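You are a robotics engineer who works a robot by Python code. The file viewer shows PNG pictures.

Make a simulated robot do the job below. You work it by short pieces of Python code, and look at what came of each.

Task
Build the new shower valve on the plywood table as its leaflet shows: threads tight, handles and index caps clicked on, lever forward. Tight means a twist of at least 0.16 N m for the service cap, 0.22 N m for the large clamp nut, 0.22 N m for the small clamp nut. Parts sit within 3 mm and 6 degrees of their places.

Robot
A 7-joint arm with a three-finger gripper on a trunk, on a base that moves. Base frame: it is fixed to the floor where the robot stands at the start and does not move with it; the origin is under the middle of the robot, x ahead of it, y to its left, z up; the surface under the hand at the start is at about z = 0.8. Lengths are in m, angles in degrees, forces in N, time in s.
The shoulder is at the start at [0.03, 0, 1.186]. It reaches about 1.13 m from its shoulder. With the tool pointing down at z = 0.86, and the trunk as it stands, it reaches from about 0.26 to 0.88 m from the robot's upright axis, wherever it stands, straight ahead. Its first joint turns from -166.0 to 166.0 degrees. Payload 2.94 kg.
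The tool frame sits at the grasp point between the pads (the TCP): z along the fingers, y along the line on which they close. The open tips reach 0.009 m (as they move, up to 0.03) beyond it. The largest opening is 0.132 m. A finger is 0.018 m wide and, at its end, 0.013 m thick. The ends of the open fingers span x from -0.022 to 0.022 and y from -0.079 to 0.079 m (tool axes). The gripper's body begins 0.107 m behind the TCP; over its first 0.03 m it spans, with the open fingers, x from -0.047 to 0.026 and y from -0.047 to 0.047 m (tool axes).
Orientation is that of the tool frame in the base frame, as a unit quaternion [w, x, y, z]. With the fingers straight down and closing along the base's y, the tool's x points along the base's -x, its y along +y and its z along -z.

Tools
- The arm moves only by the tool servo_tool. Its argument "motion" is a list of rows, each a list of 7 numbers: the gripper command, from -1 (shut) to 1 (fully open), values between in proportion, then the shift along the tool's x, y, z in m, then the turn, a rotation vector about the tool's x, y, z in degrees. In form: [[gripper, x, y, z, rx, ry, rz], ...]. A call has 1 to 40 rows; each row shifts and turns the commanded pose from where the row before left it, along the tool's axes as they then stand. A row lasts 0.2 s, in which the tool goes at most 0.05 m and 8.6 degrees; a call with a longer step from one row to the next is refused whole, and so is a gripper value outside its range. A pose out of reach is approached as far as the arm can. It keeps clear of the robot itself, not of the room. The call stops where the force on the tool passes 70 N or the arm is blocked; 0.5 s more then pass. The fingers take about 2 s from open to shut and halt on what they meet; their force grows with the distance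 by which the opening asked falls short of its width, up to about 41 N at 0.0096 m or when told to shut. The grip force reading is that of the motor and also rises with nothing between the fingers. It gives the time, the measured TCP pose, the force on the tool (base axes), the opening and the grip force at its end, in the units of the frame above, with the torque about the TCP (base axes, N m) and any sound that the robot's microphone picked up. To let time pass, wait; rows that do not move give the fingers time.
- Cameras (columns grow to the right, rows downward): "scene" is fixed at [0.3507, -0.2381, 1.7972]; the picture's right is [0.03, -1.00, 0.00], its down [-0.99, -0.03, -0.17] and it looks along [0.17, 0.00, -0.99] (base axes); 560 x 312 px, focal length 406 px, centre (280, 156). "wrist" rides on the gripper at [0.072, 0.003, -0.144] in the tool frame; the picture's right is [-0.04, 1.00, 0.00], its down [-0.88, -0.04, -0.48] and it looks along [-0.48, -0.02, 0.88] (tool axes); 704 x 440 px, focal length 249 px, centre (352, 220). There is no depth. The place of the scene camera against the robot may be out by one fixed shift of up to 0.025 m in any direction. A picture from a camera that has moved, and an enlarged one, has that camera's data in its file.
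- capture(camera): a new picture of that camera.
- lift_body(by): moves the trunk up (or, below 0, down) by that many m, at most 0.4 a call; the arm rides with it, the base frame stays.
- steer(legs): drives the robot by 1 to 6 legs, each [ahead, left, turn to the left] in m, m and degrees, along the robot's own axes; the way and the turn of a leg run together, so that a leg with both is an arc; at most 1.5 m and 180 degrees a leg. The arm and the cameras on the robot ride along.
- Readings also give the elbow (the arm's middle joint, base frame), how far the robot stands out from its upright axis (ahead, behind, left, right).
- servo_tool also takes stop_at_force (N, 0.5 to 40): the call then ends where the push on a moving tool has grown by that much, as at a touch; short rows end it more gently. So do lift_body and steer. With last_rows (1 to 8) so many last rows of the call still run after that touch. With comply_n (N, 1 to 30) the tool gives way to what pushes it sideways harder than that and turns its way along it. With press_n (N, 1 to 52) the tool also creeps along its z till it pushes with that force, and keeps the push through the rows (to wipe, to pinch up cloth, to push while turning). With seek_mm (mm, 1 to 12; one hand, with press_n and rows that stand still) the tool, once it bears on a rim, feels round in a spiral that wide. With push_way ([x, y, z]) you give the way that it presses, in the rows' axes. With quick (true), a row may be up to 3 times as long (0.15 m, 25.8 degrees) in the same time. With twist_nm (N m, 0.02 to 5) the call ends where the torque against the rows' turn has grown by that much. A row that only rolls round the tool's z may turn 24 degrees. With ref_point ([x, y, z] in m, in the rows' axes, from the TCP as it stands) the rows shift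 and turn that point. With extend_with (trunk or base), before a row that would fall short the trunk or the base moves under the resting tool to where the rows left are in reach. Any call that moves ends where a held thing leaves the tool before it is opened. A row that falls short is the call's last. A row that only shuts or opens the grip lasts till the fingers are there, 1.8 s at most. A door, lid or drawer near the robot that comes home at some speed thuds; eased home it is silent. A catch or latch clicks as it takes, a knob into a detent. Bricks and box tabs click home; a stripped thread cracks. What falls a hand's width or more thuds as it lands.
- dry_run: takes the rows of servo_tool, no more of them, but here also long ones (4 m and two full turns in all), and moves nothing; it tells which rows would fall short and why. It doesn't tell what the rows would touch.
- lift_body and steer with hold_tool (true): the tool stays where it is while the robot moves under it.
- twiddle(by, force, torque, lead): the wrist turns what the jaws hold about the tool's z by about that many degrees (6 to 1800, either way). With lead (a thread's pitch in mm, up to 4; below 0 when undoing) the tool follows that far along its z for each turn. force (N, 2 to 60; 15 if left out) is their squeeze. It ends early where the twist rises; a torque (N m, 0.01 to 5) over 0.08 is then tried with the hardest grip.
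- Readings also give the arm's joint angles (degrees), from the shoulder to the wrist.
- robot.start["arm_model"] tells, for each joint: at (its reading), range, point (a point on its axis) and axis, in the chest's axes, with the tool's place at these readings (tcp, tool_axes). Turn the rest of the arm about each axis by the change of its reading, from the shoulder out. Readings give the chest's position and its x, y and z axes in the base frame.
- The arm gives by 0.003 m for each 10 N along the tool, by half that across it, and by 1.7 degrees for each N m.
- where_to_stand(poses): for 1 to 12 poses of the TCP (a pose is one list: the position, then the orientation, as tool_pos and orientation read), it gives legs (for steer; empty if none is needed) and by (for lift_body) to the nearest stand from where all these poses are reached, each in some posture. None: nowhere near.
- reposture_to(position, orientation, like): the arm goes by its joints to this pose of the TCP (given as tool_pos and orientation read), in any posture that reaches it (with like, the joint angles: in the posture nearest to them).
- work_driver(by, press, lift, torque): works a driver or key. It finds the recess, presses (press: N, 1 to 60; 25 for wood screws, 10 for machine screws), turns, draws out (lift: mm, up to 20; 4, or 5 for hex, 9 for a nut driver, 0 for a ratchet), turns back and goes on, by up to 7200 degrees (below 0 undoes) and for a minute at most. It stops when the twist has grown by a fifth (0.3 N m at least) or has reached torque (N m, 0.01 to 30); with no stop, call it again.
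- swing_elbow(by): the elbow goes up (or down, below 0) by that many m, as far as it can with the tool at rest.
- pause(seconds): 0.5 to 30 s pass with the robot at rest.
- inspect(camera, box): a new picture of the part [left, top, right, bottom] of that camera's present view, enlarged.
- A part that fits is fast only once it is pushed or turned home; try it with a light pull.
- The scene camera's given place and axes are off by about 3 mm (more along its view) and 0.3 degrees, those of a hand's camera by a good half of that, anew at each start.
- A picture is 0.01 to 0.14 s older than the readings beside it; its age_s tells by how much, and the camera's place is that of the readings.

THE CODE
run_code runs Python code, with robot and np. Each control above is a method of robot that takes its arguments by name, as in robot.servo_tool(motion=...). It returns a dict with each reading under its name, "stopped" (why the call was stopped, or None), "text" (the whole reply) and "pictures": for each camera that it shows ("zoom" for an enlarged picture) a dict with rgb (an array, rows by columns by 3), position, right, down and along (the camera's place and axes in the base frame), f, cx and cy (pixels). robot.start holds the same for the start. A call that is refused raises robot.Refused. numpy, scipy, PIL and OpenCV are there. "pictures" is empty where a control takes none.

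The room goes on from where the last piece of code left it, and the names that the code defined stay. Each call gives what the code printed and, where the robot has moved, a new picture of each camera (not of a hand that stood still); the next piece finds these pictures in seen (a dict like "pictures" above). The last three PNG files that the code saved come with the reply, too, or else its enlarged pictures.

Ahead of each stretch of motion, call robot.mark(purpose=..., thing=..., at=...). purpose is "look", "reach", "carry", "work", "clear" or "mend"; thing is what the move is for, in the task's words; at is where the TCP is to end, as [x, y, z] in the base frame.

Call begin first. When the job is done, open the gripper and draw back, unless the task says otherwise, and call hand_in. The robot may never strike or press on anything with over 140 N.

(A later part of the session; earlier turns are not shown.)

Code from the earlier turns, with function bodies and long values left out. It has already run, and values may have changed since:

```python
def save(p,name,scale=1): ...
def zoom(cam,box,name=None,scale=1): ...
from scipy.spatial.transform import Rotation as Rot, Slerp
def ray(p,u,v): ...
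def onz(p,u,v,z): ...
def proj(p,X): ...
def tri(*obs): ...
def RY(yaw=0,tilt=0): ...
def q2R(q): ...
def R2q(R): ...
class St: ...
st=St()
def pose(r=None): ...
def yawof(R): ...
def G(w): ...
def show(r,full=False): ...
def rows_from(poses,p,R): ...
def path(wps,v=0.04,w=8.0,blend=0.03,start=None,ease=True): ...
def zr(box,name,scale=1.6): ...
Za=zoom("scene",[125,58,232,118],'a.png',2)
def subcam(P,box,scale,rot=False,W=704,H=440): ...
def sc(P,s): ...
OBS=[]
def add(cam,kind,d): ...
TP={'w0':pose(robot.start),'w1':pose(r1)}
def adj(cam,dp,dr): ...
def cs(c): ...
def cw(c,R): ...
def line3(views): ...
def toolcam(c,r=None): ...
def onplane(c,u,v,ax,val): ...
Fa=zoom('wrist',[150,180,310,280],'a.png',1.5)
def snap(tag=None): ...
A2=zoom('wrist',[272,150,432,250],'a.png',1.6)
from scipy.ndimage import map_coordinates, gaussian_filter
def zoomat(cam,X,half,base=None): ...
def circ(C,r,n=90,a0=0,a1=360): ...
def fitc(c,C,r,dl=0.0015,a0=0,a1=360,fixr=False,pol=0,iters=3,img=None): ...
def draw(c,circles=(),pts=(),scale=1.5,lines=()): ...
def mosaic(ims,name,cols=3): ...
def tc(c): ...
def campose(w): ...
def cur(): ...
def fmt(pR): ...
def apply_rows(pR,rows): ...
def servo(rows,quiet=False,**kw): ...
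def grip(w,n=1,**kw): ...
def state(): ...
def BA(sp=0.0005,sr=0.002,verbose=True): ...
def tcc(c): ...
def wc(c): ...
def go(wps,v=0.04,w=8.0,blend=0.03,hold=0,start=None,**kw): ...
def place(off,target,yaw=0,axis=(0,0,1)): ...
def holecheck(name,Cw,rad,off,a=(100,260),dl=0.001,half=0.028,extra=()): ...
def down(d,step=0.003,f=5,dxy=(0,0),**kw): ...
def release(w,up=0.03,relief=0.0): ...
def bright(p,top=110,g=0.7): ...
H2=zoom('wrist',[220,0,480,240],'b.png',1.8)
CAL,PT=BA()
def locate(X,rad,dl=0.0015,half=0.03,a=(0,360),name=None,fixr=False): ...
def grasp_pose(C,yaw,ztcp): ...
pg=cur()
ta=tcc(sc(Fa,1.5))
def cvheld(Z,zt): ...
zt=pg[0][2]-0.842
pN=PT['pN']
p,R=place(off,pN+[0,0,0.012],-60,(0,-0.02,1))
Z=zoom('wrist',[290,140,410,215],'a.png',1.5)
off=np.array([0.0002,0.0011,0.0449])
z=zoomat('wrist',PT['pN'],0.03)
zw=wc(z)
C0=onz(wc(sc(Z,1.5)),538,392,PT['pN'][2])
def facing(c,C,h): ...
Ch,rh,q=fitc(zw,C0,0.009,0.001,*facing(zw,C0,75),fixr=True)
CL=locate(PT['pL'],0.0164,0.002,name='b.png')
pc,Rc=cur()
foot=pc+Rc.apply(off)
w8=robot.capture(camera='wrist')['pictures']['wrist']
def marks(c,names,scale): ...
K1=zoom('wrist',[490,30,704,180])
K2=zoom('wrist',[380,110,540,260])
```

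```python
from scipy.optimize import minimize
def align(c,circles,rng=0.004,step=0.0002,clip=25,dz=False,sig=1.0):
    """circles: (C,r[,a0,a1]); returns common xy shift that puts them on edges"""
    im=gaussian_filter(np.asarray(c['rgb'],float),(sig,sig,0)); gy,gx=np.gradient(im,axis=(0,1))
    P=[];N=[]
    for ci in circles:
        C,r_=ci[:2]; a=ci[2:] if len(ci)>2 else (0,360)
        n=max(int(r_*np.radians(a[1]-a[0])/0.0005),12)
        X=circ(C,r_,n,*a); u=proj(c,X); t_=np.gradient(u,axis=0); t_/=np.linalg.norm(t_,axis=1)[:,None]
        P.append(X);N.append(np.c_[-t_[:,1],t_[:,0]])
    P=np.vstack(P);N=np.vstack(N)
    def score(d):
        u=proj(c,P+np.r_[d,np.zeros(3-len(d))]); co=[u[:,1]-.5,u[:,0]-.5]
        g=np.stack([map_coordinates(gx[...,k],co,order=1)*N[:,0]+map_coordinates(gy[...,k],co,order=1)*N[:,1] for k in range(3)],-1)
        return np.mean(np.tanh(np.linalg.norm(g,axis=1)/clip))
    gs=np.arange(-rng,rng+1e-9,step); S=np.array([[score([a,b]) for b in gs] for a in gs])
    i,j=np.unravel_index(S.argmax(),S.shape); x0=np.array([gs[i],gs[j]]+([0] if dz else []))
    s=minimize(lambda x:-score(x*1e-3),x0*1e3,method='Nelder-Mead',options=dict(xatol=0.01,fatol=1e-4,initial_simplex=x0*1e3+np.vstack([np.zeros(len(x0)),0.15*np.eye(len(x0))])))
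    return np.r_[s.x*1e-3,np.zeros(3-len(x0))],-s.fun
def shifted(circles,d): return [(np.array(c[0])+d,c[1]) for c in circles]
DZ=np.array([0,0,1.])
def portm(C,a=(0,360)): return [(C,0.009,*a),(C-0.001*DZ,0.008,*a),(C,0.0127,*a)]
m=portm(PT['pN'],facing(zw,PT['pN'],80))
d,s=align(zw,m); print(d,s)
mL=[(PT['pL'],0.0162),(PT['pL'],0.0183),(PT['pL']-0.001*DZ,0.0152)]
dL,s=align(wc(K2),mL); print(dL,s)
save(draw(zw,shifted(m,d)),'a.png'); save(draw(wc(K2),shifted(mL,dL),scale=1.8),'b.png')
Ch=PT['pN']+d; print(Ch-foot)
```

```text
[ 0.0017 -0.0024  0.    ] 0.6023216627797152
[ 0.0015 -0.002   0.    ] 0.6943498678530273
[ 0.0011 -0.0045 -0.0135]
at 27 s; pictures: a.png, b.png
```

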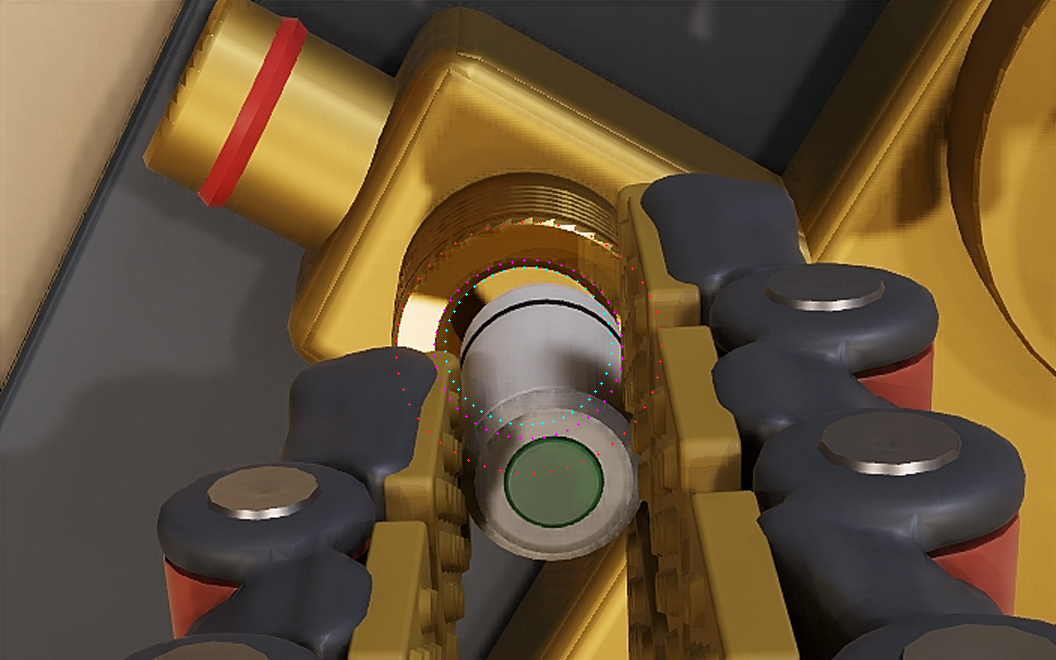

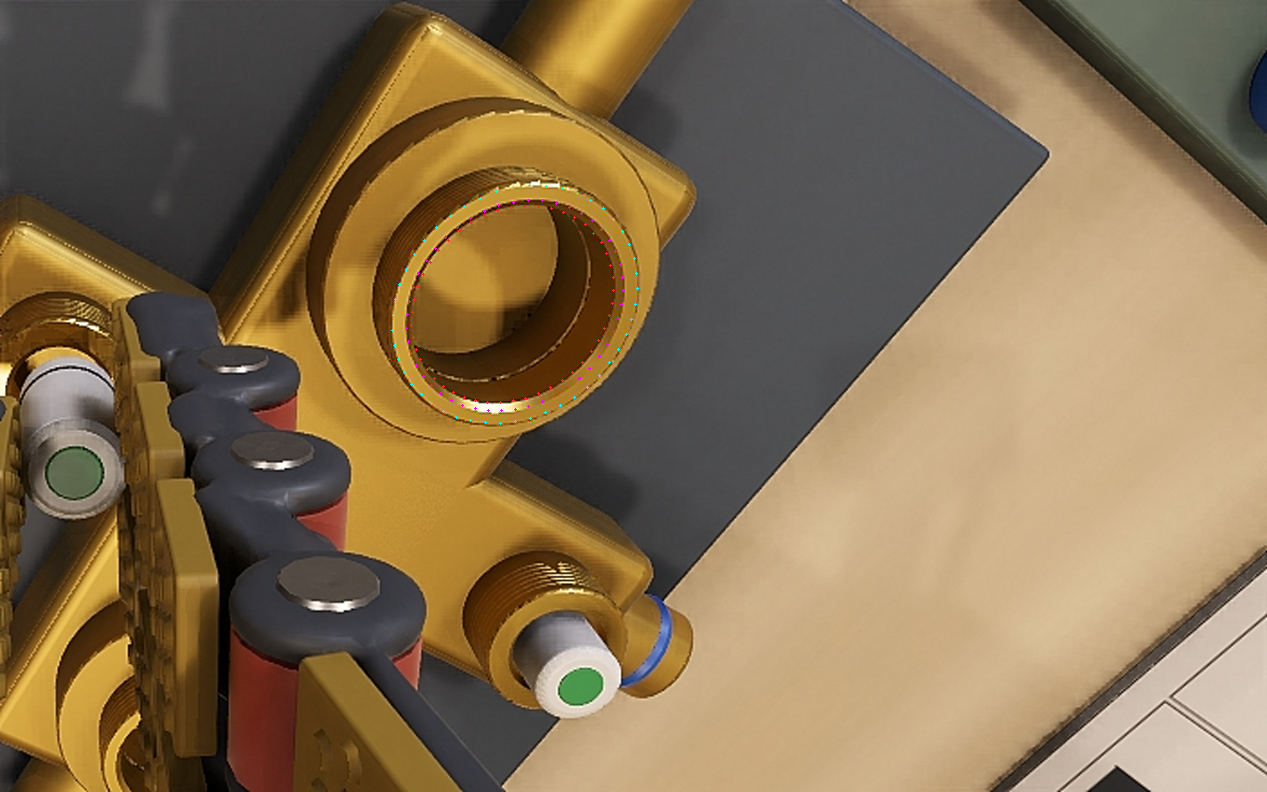

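```python
def rel(d,v=0.012,hold=2,**kw):
    pc,Rc=cur(); return go([(pc+np.array(d),Rc,None)],v=v,hold=hold,start=(pc,Rc),**kw)
def check(model,Cw,off,name='a.png',half=0.03,rng=0.004,extra=None):
    z=zoomat('wrist',Cw,half); zw=wc(z); m=model(Cw,zw); d,s=align(zw,m,rng)
    pc,Rc=campose(z); foot=pc+Rc.apply(off); dl=Cw+d-foot
    print('shift',d,'score',round(s,2),'foot',foot,'delta',dl)
    save(draw(zw,shifted(m,d)+([(foot,extra)] if extra else []),scale=1.6),name); return dl
pm=lambda C,c:portm(C,facing(c,C,80))
rel([0.0011,-0.0045,-0.0105],v=0.006,hold=3)
dl=check(pm,PT['pN'],off,extra=0.0073)
```

```text
t=28.6 p=[ 0.4599 -0.4567  0.9107] yaw=-60.0 z=[ 0.0187  0.0123 -0.9998] F=[-0.7, 0.1, 0.8] T=[0.02, 0.01, 0.03] gap=0.0132 gf=19.0 j=[47.4, 28.6, 28.9, 81.4, 2.0, 40.6, 11.0] stop=None {'mean force': [0.07, 0.25, 0.06], "joints allow a turn about the tool's z of": [160.0, -180.0]}
shift [ 0.001  -0.0015  0.    ] score 0.45 foot [ 0.4613 -0.4555  0.8669] delta [ 0.0003  0.0001 -0.0025]
at 29 s; pictures: scene, wrist, a.png
```

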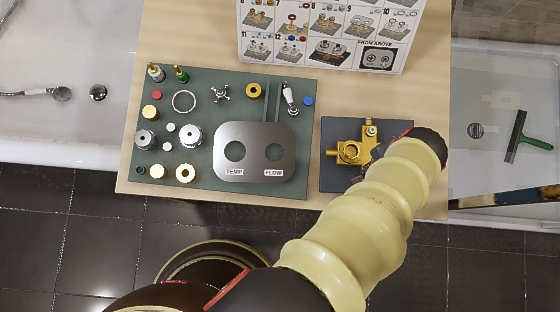

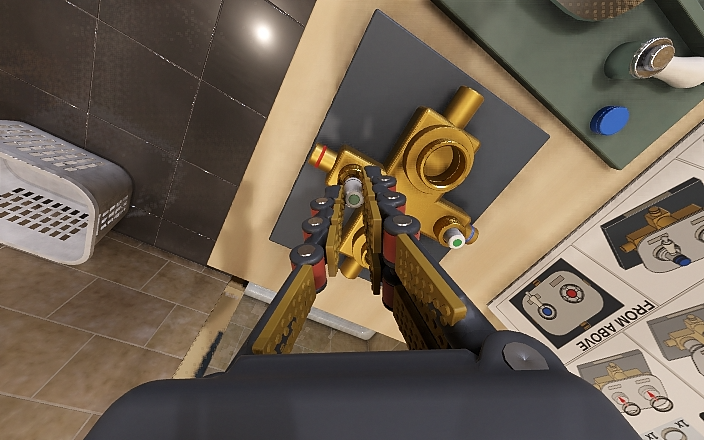

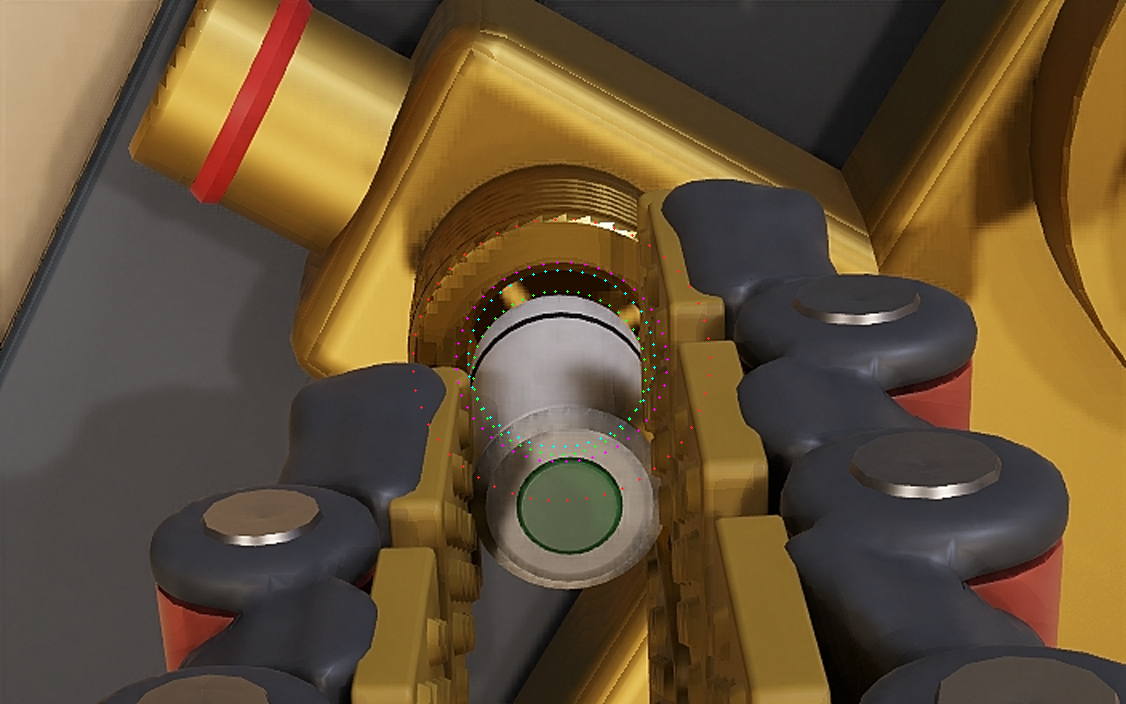

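```python
r=down(0.019,0.0025,3.5,dxy=(0.0002,0))
pc,Rc=cur(); print('foot',pc+Rc.apply(off)); state()
Z=zoom('wrist',[290,140,410,215],'a.png',1.5)
```

```text
t=29.9 p=[ 0.46   -0.4566  0.9077] yaw=-60.0 z=[ 0.0187  0.0123 -0.9998] F=[0.5, 0.5, 0.3] T=[0.0, 0.02, -0.03] gap=0.0132 gf=18.4 j=[47.4, 29.0, 29.0, 81.2, 2.0, 40.3, 11.0] stop=stopped in row 4: the force on the tool changed by as much as was asked; the commanded pose now lies on the row's line, as far along as the tool got {"joints allow a turn about the tool's z of": [160.0, -180.0], 'stopped in row 4': "the force on the tool changed by as much as was asked; the commanded pose now lies on the row's line, as far along as the tool got"}
foot [ 0.4599 -0.4562  0.8627]
cmd [ 0.4583 -0.4576  0.9076] yaw=-59.97 z=[0.0166 0.0157] | cam [ 0.4583 -0.4576  0.9076] yaw=-59.97 z=[0.0166 0.0157]
at 30 s; pictures: scene, wrist, a.png
```

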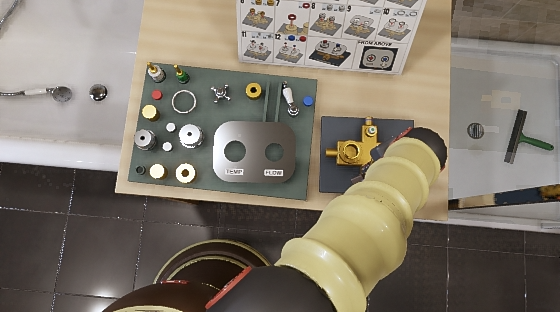

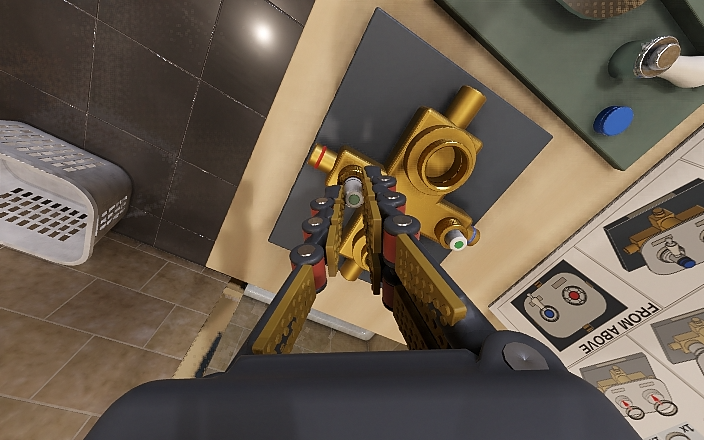

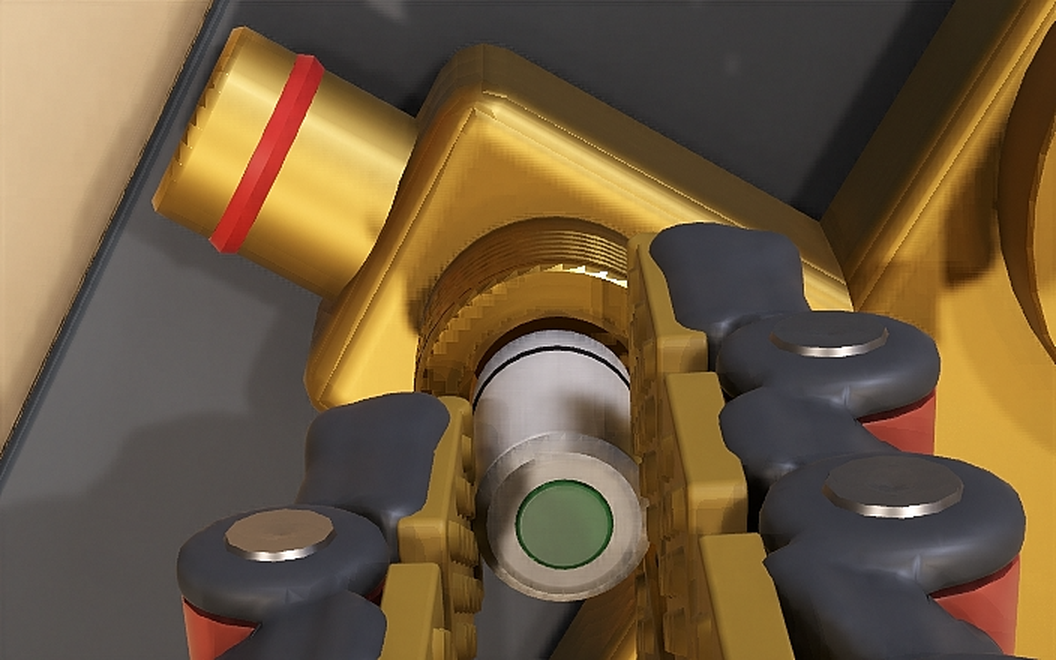

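```python
dl=check(pm,PT['pN'],off,extra=0.0073)
print(cur()[1].inv().apply(dl))
```

```text
shift [-0.0029  0.0023  0.    ] score 0.41 foot [ 0.4599 -0.4562  0.8627] delta [-0.0023  0.0046  0.0017]
[ 0.0051  0.0004 -0.0017]
at 30 s; pictures: a.png
```

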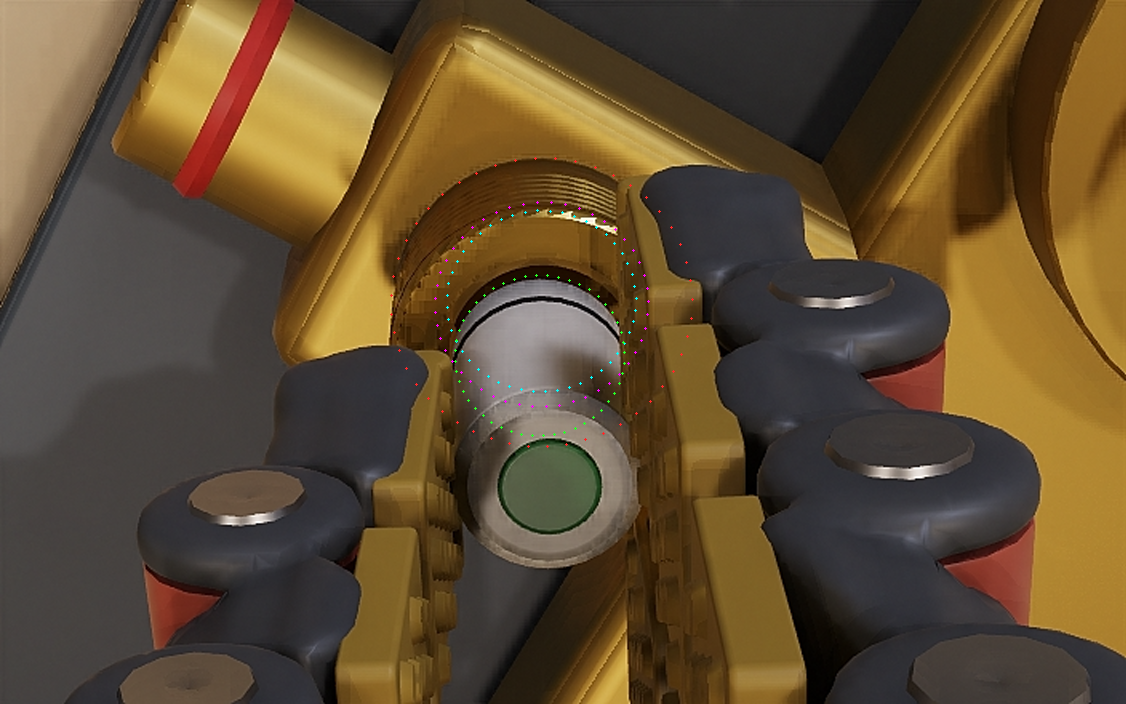

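```python
z=zoomat('wrist',PT['pL'],0.035); dL,s=align(wc(z),mL); print(dL,s)
z2=zoomat('wrist',PT['pN'],0.02); zw=wc(z2)
C0=PT['pN']+dL+[0.0002,-0.0004,0]
d,s=align(zw,[(C0,0.009,*facing(zw,C0,60))],0.0008,0.0001); print(d,s)
pc,Rc=cur(); foot=pc+Rc.apply(off); print('by pL',Rc.inv().apply(C0-foot),'by rim',Rc.inv().apply(C0+d-foot))
save(draw(zw,[(C0+d,0.009),(C0+d-0.001*DZ,0.008),(C0+d,0.0127)],scale=2),'a.png')
```

```text
[-0.0007 -0.0016  0.    ] 0.6153354773068126
[ 0.0004 -0.0003  0.    ] 0.5793995777103679
by pL [ 0.0001  0.0003 -0.0017] by rim [-0.0003  0.0005 -0.0017]
at 30 s; pictures: a.png
```

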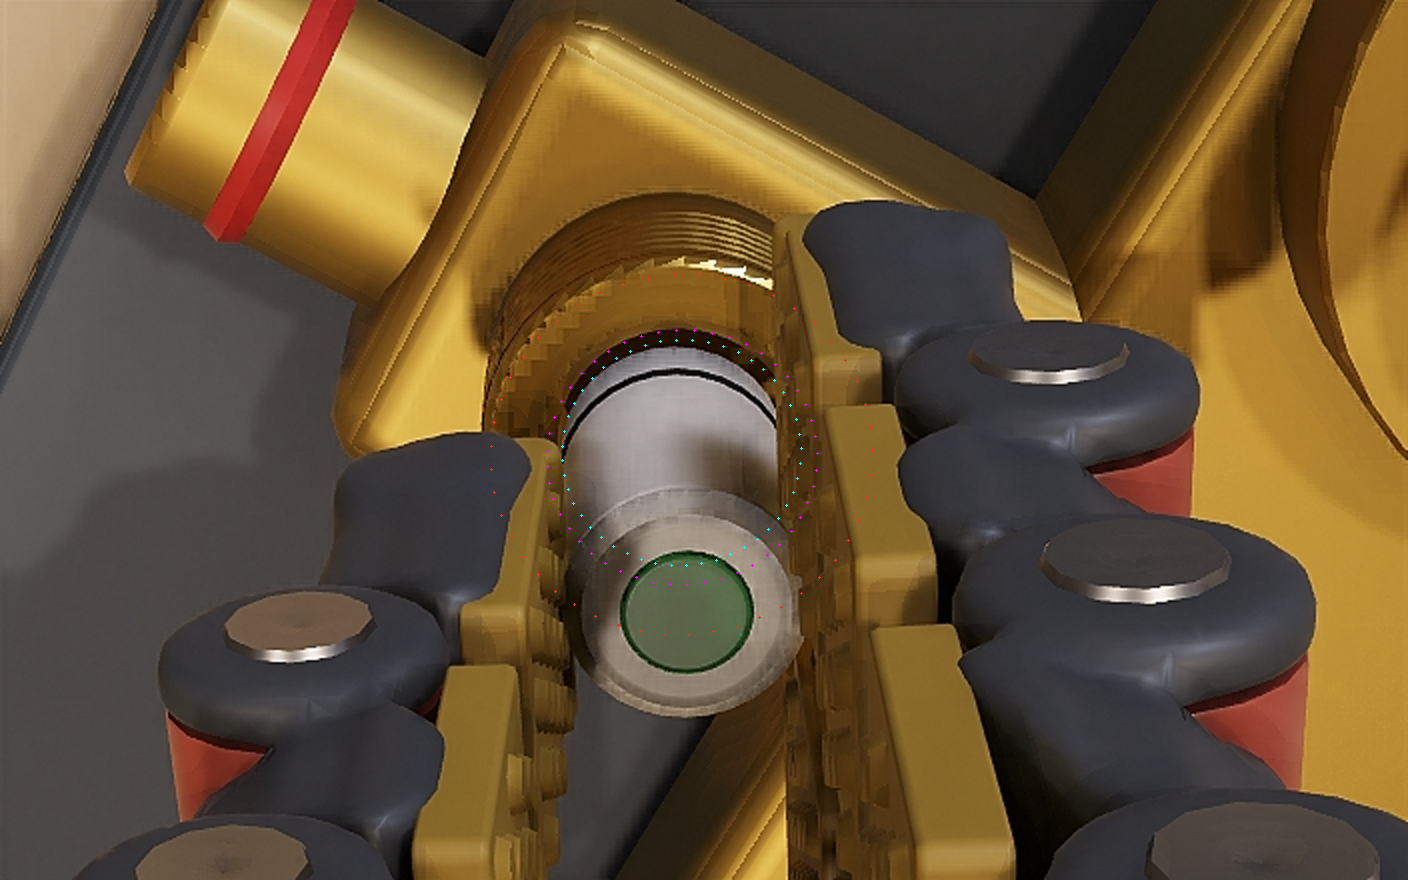

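```python
dxy=cur()[1].apply([0.0002,0.0005,0])[:2]
r=down(0.0145,0.0025,7,dxy=dxy)
pc,Rc=cur(); print('foot',pc+Rc.apply(off)); state()
Z=zoom('wrist',[290,140,410,215],'a.png',1.5)
```

```text
t=31.3 p=[ 0.4607 -0.4567  0.8939] yaw=-60.0 z=[ 0.0187  0.0123 -0.9998] F=[-0.3, 0.4, 1.0] T=[-0.02, -0.03, 0.01] gap=0.0132 gf=19.4 j=[47.3, 30.0, 29.5, 80.9, 2.1, 39.2, 11.0] stop=None {"joints allow a turn about the tool's z of": [160.0, -180.0]}
foot [ 0.4615 -0.4562  0.8498]
cmd [ 0.4587 -0.4572  0.8931] yaw=-59.97 z=[0.0166 0.0157] | cam [ 0.46   -0.4574  0.8947] yaw=-60.00 z=[0.015  0.0116]
at 31 s; pictures: scene, wrist, a.png
```

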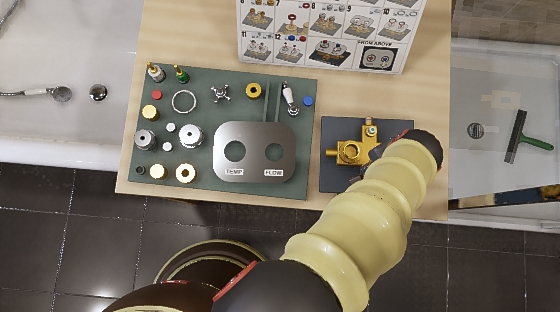

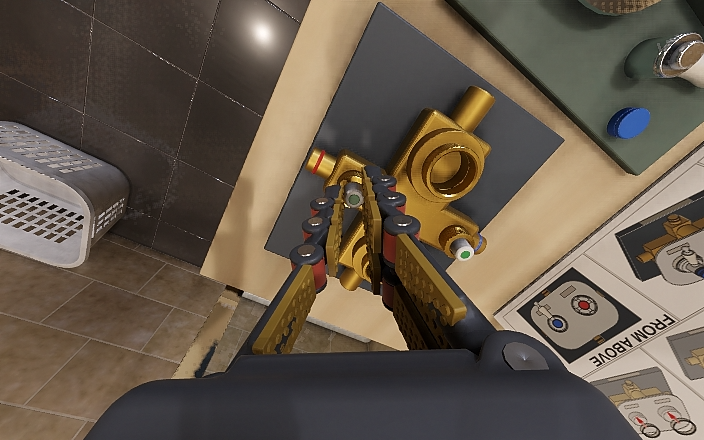

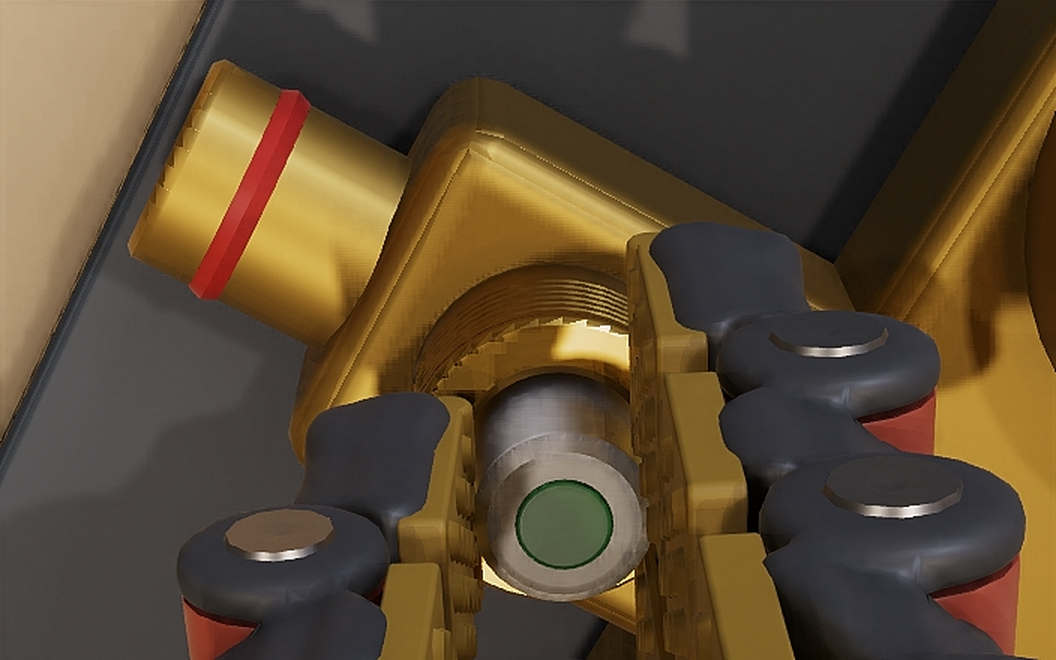

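```python
MAT=0.8145
c=cs(sc(Za,2)); ringL=onz(c,616,455,MAT+0.010); print('ringL',ringL)
C,r_,q=fitc(wc(H2),ringL,0.030,0.002); print(C,r_,q); C2,r2_,q=fitc(wc(H2),C,0.027,0.001); print(C2,r2_,q)
PT['ringL']=C
OB={}
def ob(n,*cyl,at=None): OB[n]=[(np.array((PT[n] if at is None else at)[:2]),r,z) for r,z in cyl]
ob('capF',(0.0172,0.848));ob('capN',(0.0172,0.848));ob('slvL',(0.0295,0.848),(0.0265,0.863));ob('slvS',(0.0255,0.848),(0.0225,0.863))
ob('nutL',(0.0225,0.841));ob('nutS',(0.0185,0.841));ob('filF',(0.0105,0.831));ob('filN',(0.0105,0.831));ob('ringL',(0.0305,0.825))
ob('red',(0.0115,0.826));ob('blue',(0.0115,0.826));ob('wtip',(0.02,0.825),(0.015,0.853),(0.009,0.862),(0.0045,0.899));ob('gtip',(0.016,0.825),(0.011,0.853),(0.007,0.862),(0.0045,0.899))
ob('holder',(0.0115,0.824));ob('cross',(0.029,0.838),(0.013,0.847));ob('lever',(0.013,0.847))
OB['plate']=[(np.array([x,y]),0.04,0.834) for x in np.linspace(0.478,0.548,5) for y in np.linspace(-0.235,-0.123,7)]
OB['rails']=[(np.array([x,y0+(x-0.693)*0.082]),0.004,0.829) for x in np.arange(0.556,0.695,0.004) for y0 in(-0.2086,-0.238)]
def tipz(w): return 0.030-(0.0906-np.sqrt(0.0906**2-max(w/2-0.008,0)**2))
def fingerpts(w):
    P=[];tz_=tipz(w)
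    for s,hx in((-1,0.0115),(1,0.0245)):
        for dz,th,ex in[(0,0.013,-0.002),(0.012,0.013,-0.002),(0.022,0.019,0),(0.05,0.02,0),(0.085,0.021,0)]:
            for x in np.linspace(-hx-ex,hx+ex,9):
                for y in np.linspace(0,th,4): P.append([x,s*(w/2+y),tz_-dz])
    return np.array(P)
def clear(p,yaw,w,skip=()):
    X=p+RY(yaw).apply(fingerpts(w)); best=(1,None)
    for n,cyls in OB.items():
        if n in skip: continue
        for c,r_,z in cyls:
            dr=np.linalg.norm(X[:,:2]-c,axis=1)-r_; dz=X[:,2]-z
            d=np.where(dz>0,np.hypot(np.maximum(dr,0),dz),dr).min()
            if d<best[0]: best=(round(float(d),4),n)
    return best
def scan(n,ztip,w,yaws=range(-135,136,15),at=None,skip=()):
    X=PT[n] if at is None else at
    print(n,[(y,*clear(np.array([X[0],X[1],ztip+tipz(w)]),y,w,(n,*skip))) for y in yaws])
scan('filF',0.819,0.032);scan('filN',0.819,0.032)
```

```text
ringL [0.6377 0.0018 0.8245]
[0.6379 0.0018 0.8245] 0.02966643540433989 0.9666666666666667
[0.638  0.0017 0.8245] 0.026667115952010167 1.0
filF [(-135, 0.0011, 'slvL'), (-120, 0.0049, 'slvS'), (-105, 0.0089, 'filN'), (-90, 0.0082, 'capF'), (-75, 0.0007, 'capF'), (-60, -0.0025, 'slvL'), (-45, -0.0069, 'slvL'), (-30, -0.0056, 'slvL'), (-15, -0.0059, 'slvL'), (0, -0.0067, 'slvL'), (15, -0.0017, 'slvL'), (30, 0.0056, 'slvS'), (45, 0.0017, 'filN'), (60, -0.0012, 'slvS'), (75, -0.0011, 'slvS'), (90, 0.0005, 'slvL'), (105, -0.0074, 'slvL'), (120, -0.0129, 'slvL'), (135, -0.0092, 'slvL')]
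filN [(-135, -0.004, 'slvL'), (-120, -0.0066, 'slvL'), (-105, -0.0015, 'slvL'), (-90, -0.0001, 'slvS'), (-75, -0.0052, 'slvS'), (-60, -0.0135, 'slvS'), (-45, -0.0159, 'slvS'), (-30, -0.0108, 'slvS'), (-15, -0.009, 'slvS'), (0, -0.0107, 'slvS'), (15, -0.0158, 'slvS'), (30, -0.0136, 'slvS'), (45, -0.0053, 'slvS'), (60, -0.0002, 'slvS'), (75, 0.0058, 'slvS'), (90, 0.009, 'filF'), (105, 0.0055, 'capN'), (120, -0.0005, 'slvS'), (135, -0.0083, 'slvS')]
at 31 s; pictures: none, as the robot has not moved
```

```python
robot.mark(purpose="clear",thing="second check valve",at=[0.46,-0.457,0.95])
release(0.032)
pc,Rc=cur()
X=PT['filF']; p,R=grasp_pose(X,-100,0.849)
robot.mark(purpose="reach",thing="first filter",at=list(map(float,p)))
go([(pc+[0,0,0.06],Rc,None),(p+[-0.005,-0.03,0.10],R,None),(p+[0,0,0.075],R,None),(p+[0,0,0.05],R,None)],hold=3)
state()
z=zoomat('wrist',X,0.03); zw=wc(z); C,r_,q=fitc(zw,X,0.0098,0.002); print(C,r_,q)
save(draw(zw,[(C,r_),([C[0],C[1],MAT],0.01)],[X]),'a.png')
zoom('scene',[340,110,410,190],'b.png',2);
```

```text
t=32.3 p=[ 0.4593 -0.4571  0.8933] yaw=-59.9 z=[ 0.0269  0.0145 -0.9995] F=[0.0, -0.7, -0.1] T=[-0.02, 0.01, -0.02] gap=0.0315 gf=0.2 j=[47.5, 29.9, 29.7, 81.0, 2.7, 38.7, 10.3] stop=None {'mean force': [-0.39, 0.23, 0.51], "joints allow a turn about the tool's z of": [160.0, -180.0]}
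t=37.0 p=[0.5685 0.0277 0.8984] yaw=-100.0 z=[-0.0036 -0.0082 -1.    ] F=[-0.6, 0.6, -0.4] T=[-0.03, 0.02, -0.03] gap=0.0315 gf=0.0 j=[-3.1, 19.2, 34.9, 93.5, -0.8, 32.4, 103.8] stop=None {'mean force': [0.1, 0.19, -0.17], "joints allow a turn about the tool's z of": [70.0, -270.0]}
cmd [0.5694 0.0284 0.899 ] yaw=-100.00 z=[-0. -0.] | cam [0.5687 0.0282 0.896 ] yaw=-99.94 z=[-0.0047 -0.0071]
[0.5711 0.0287 0.8304] 0.010273161922670504 0.4666666666666667
at 37 s; pictures: scene, wrist, a.png, b.png
```

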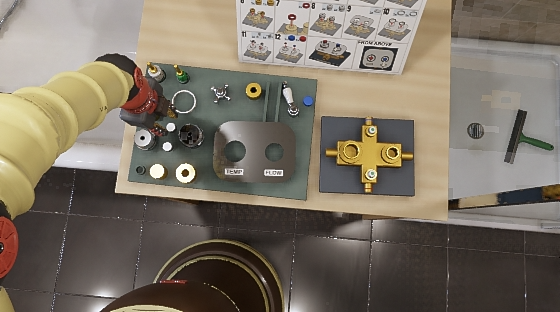

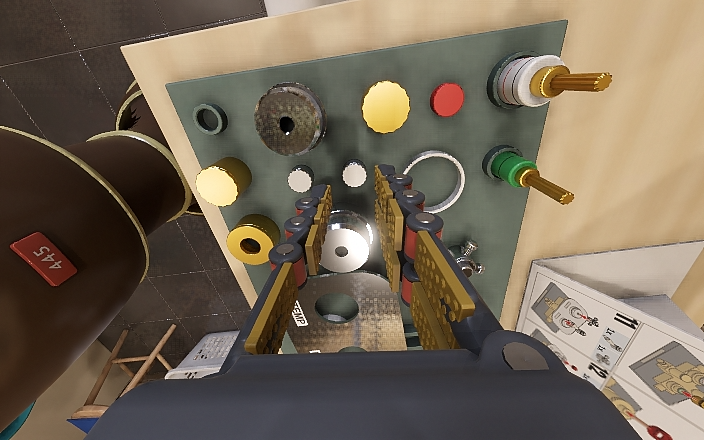

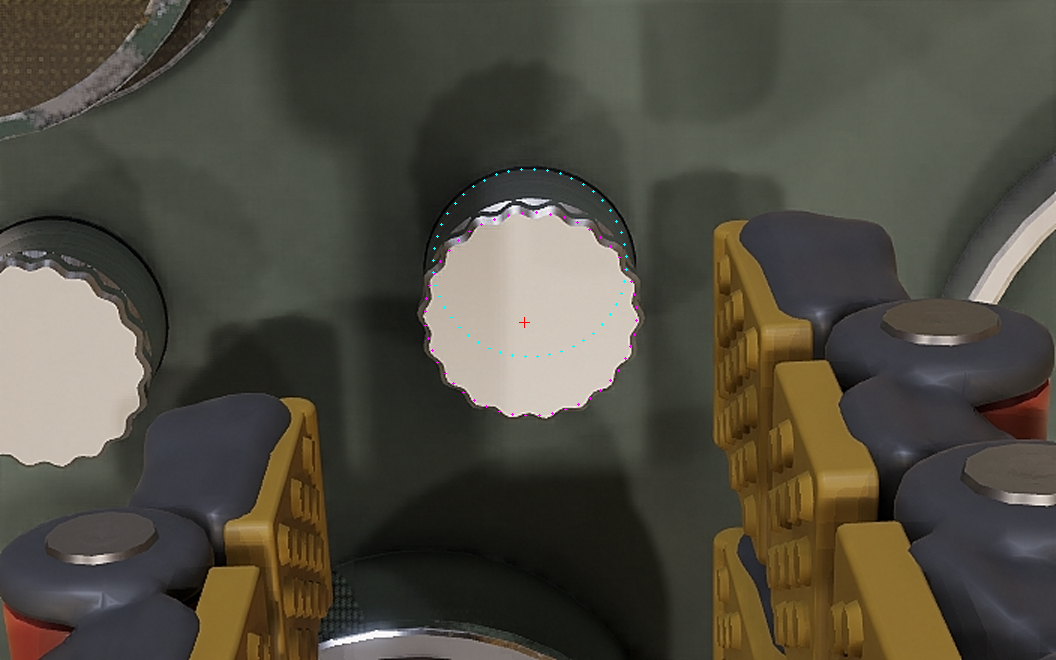

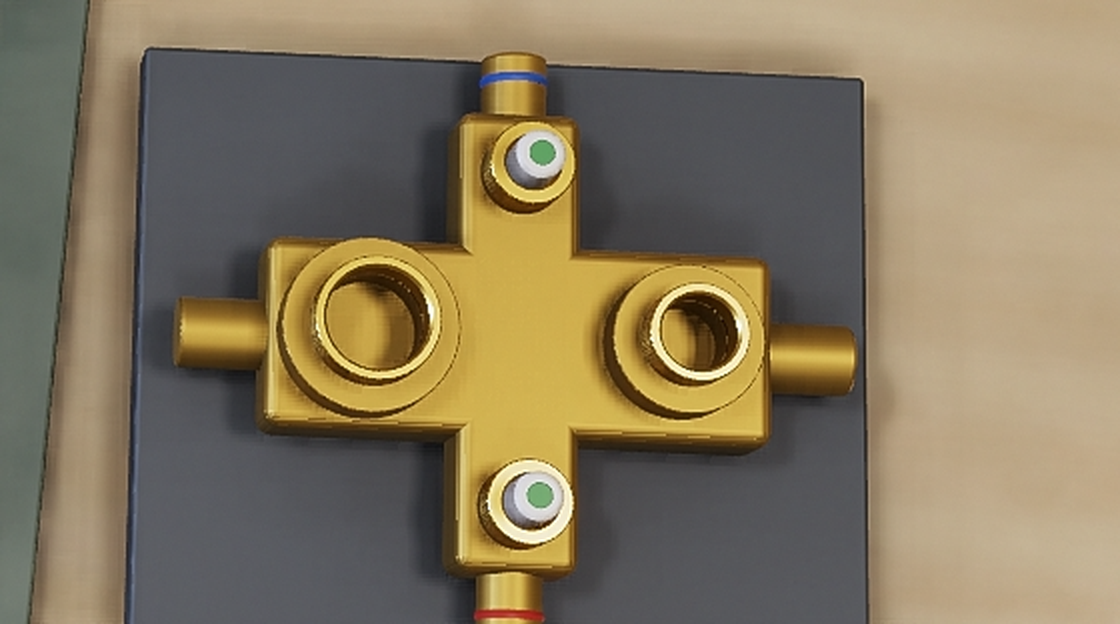

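```python
def camp(): return campose(robot.capture(camera='wrist')['pictures']['wrist'])
def cur():
    p1,R1=camp(); p2,R2=pose()
    return (p1+p2)/2,Rot.concatenate([R1,R2]).mean()
def state(): print('cmd',fmt(st.cmd),'| cam',fmt(camp()),'| fused',fmt(cur()))
def approach(C,yaw,ztcp,w=None,v=0.02,mid=0.02):
    """C as seen in the present picture (camera's own pose); goes to the grasp pose"""
    pc,Rc=camp(); pf,Rf=cur()
    p,R=grasp_pose(C,yaw,ztcp); p[:2]+=(pf-pc)[:2]
    g=None if w is None else G(w)
    wps=[(p+[0,0,min(mid,(pf[2]-ztcp)*0.6)],R,g),(p,R,g)]
    return go(wps,v=v,hold=1,start=(pf,Rf))
w9=robot.capture(camera='wrist')['pictures']['wrist']; TP['w9']=campose(w9)
ims=[]
for n,rad in dict(filN=0.0102,capN=0.0165,capF=0.0165,nutL=0.0098,slvS=0.0058,slvL=0.0058,red=0.0105,wtip=0.0035,gtip=0.0035).items():
    z=zoomat('wrist',PT[n],0.025,w9); c=wc(z); d,s=align(c,[(PT[n],rad)],0.003,0.0003); C1,r_,q=fitc(c,PT[n]+d,rad,0.0008); print(n,C1,C1-PT[n],round(r_,4),round(q,2)); add(z,'w9',{n:proj(c,C1)})
    ims.append(draw(c,[(C1,r_)],[PT[n]],0.7))
mosaic(ims,'b.png',3)
approach(np.array([0.5711,0.0286,0.83]),-100,0.8495,0.030)
state()
Z=zoom('wrist',[290,140,410,215],'a.png',1.5)
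```

```text
filN [0.5222 0.0336 0.8292] [ 0.0003 -0.0008  0.    ] 0.0102 0.67
capN [0.4581 0.0483 0.846 ] [-0.001  -0.0015  0.    ] 0.0166 0.63
capF [0.6043 0.0783 0.8483] [0.001  0.0003 0.    ] 0.0164 0.56
nutL [ 0.4571 -0.0167  0.84  ] [ 0.0002 -0.0002  0.    ] 0.01 0.85
slvS [0.5361 0.084  0.8632] [ 0.001  -0.0001  0.    ] 0.0056 0.76
slvL [ 0.5475 -0.0256  0.8626] [0.0006 0.0006 0.    ] 0.0059 1.0
red [0.6555 0.072  0.8251] [0.0008 0.0012 0.    ] 0.0106 0.63
wtip [0.7061 0.0724 0.8981] [-0.0008  0.0003  0.    ] 0.0038 0.58
gtip [0.7009 0.0087 0.8983] [-0.0007  0.001   0.    ] 0.0038 0.56
t=38.5 p=[0.5713 0.0284 0.8485] yaw=-100.0 z=[-0.001   0.0043 -1.    ] F=[-0.4, 0.1, 0.2] T=[-0.02, 0.02, 0.0] gap=0.0309 gf=0.1 j=[-2.8, 23.7, 36.8, 91.4, 0.7, 27.9, 102.2] stop=None {"joints allow a turn about the tool's z of": [70.0, -270.0]}
cmd [0.57   0.0285 0.8495] yaw=-100.00 z=[-0.  0.] | cam [0.5711 0.0294 0.8483] yaw=-99.91 z=[-0.0012  0.0065] | fused [0.5712 0.0289 0.8484] yaw=-99.94 z=[-0.0011  0.0054]
at 39 s; pictures: scene, wrist, b.png, a.png
```

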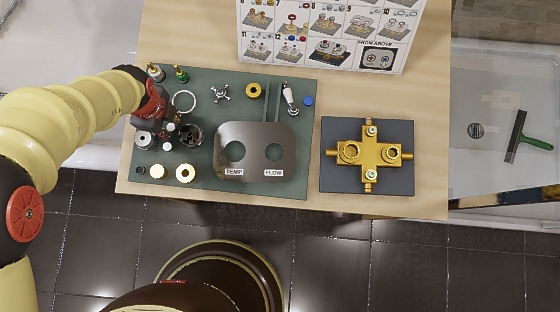

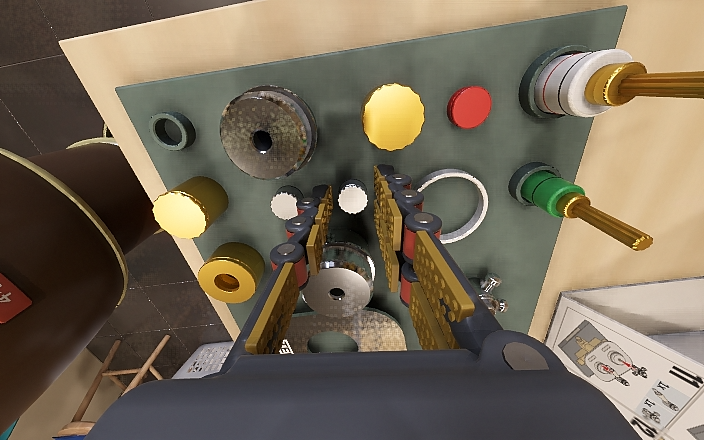

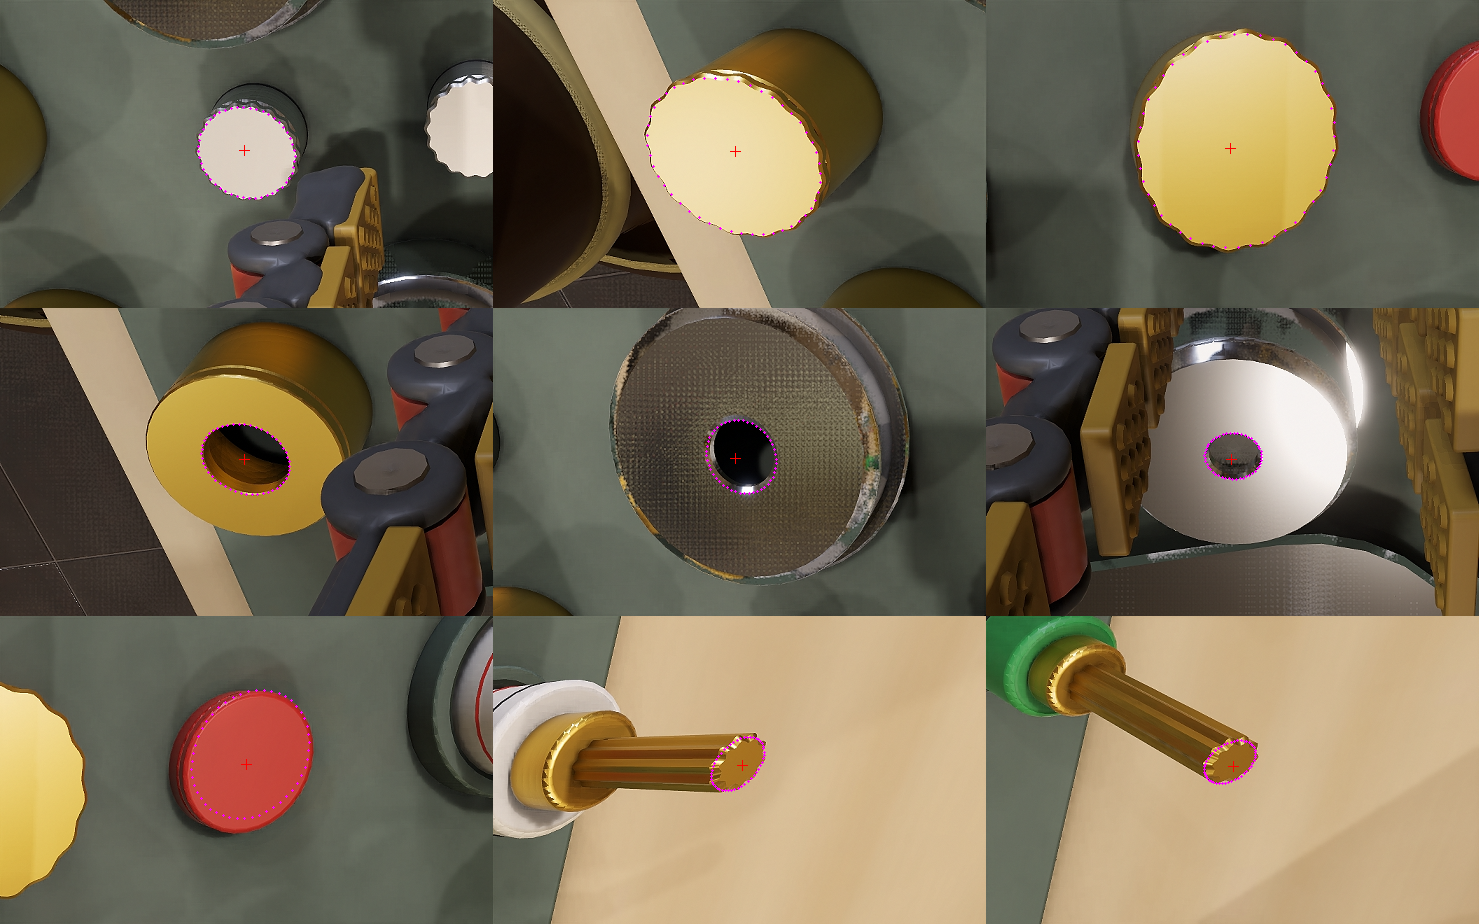

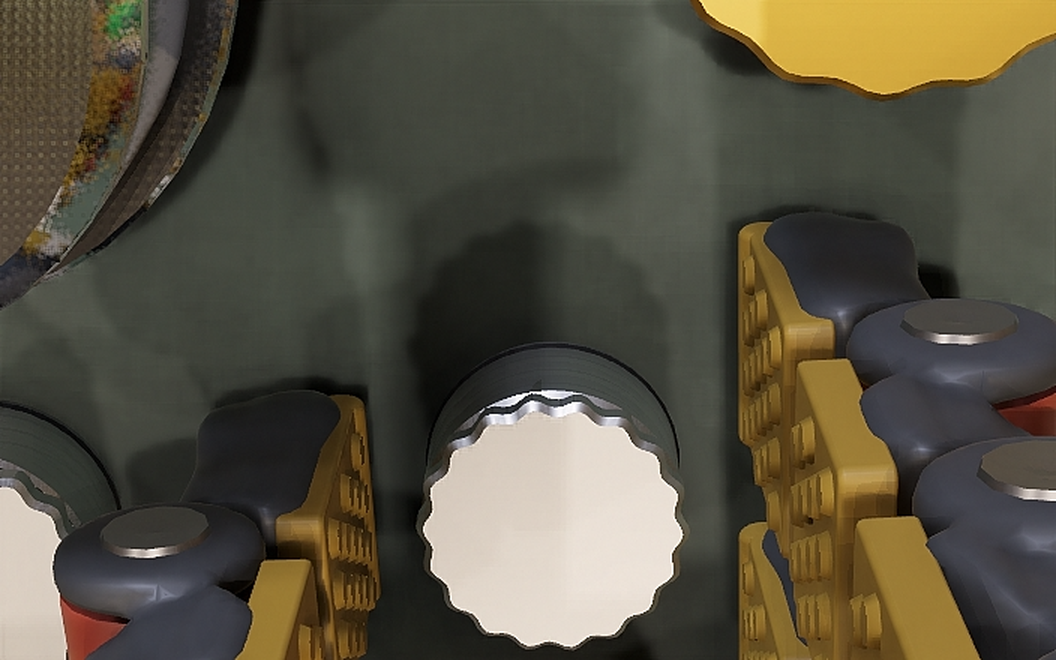

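```python
OBS[:]=[o for o in OBS if not(o[2]=='w9' and o[0] in('red',))]
grip(0.0155); pg=cur(); state()
zb=pg[0][2]-MAT; print('foot z in tool',zb)
cvF=PT['pF']+[0,0,0.014]
p,R=place([0,0.001,zb],cvF+[0,0,0.04],0)
robot.mark(purpose="carry",thing="first filter",at=list(map(float,p-[0,0,0.052])))
go([(pg[0]+[0,0,0.09],None,None),(p+[0,0.06,0.012],R,None),(p,R,None)],hold=3,start=pg)
state()
Z=zoom('wrist',[290,140,410,215],'a.png',1.5)
```

```text
t=39.5 p=[0.5713 0.0282 0.8488] yaw=-100.0 z=[-0.0039  0.0046 -1.    ] F=[0.2, -0.1, -0.4] T=[0.05, 0.0, -0.01] gap=0.0211 gf=18.0 j=[-2.8, 23.7, 36.8, 91.4, 0.5, 28.0, 102.3] stop=None {'mean force': [-0.01, -0.02, 0.13], "joints allow a turn about the tool's z of": [70.0, -270.0]}
cmd [0.57   0.0285 0.8495] yaw=-100.00 z=[-0.  0.] | cam [0.5712 0.0292 0.8486] yaw=-99.91 z=[-0.0022  0.0055] | fused [0.5712 0.0287 0.8487] yaw=-99.94 z=[-0.003  0.005]
foot z in tool 0.03422465026334498
t=44.6 p=[ 0.5644 -0.4567  0.9529] yaw=-0.1 z=[ 0.004 -0.006 -1.   ] F=[0.3, 0.3, 0.7] T=[0.0, 0.0, 0.01] gap=0.0211 gf=17.7 j=[40.6, 35.7, 23.1, 69.2, 0.0, 51.3, -40.5] stop=None {'mean force': [-0.17, -0.22, -0.15], "joints allow a turn about the tool's z of": [210.0, -130.0]}
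cmd [ 0.5643 -0.4573  0.9523] yaw=0.00 z=[0. 0.] | cam [ 0.5643 -0.4565  0.9539] yaw=-0.03 z=[ 0.0018 -0.0047] | fused [ 0.5643 -0.4566  0.9534] yaw=-0.07 z=[ 0.0029 -0.0054]
at 45 s; pictures: scene, wrist, a.png
```

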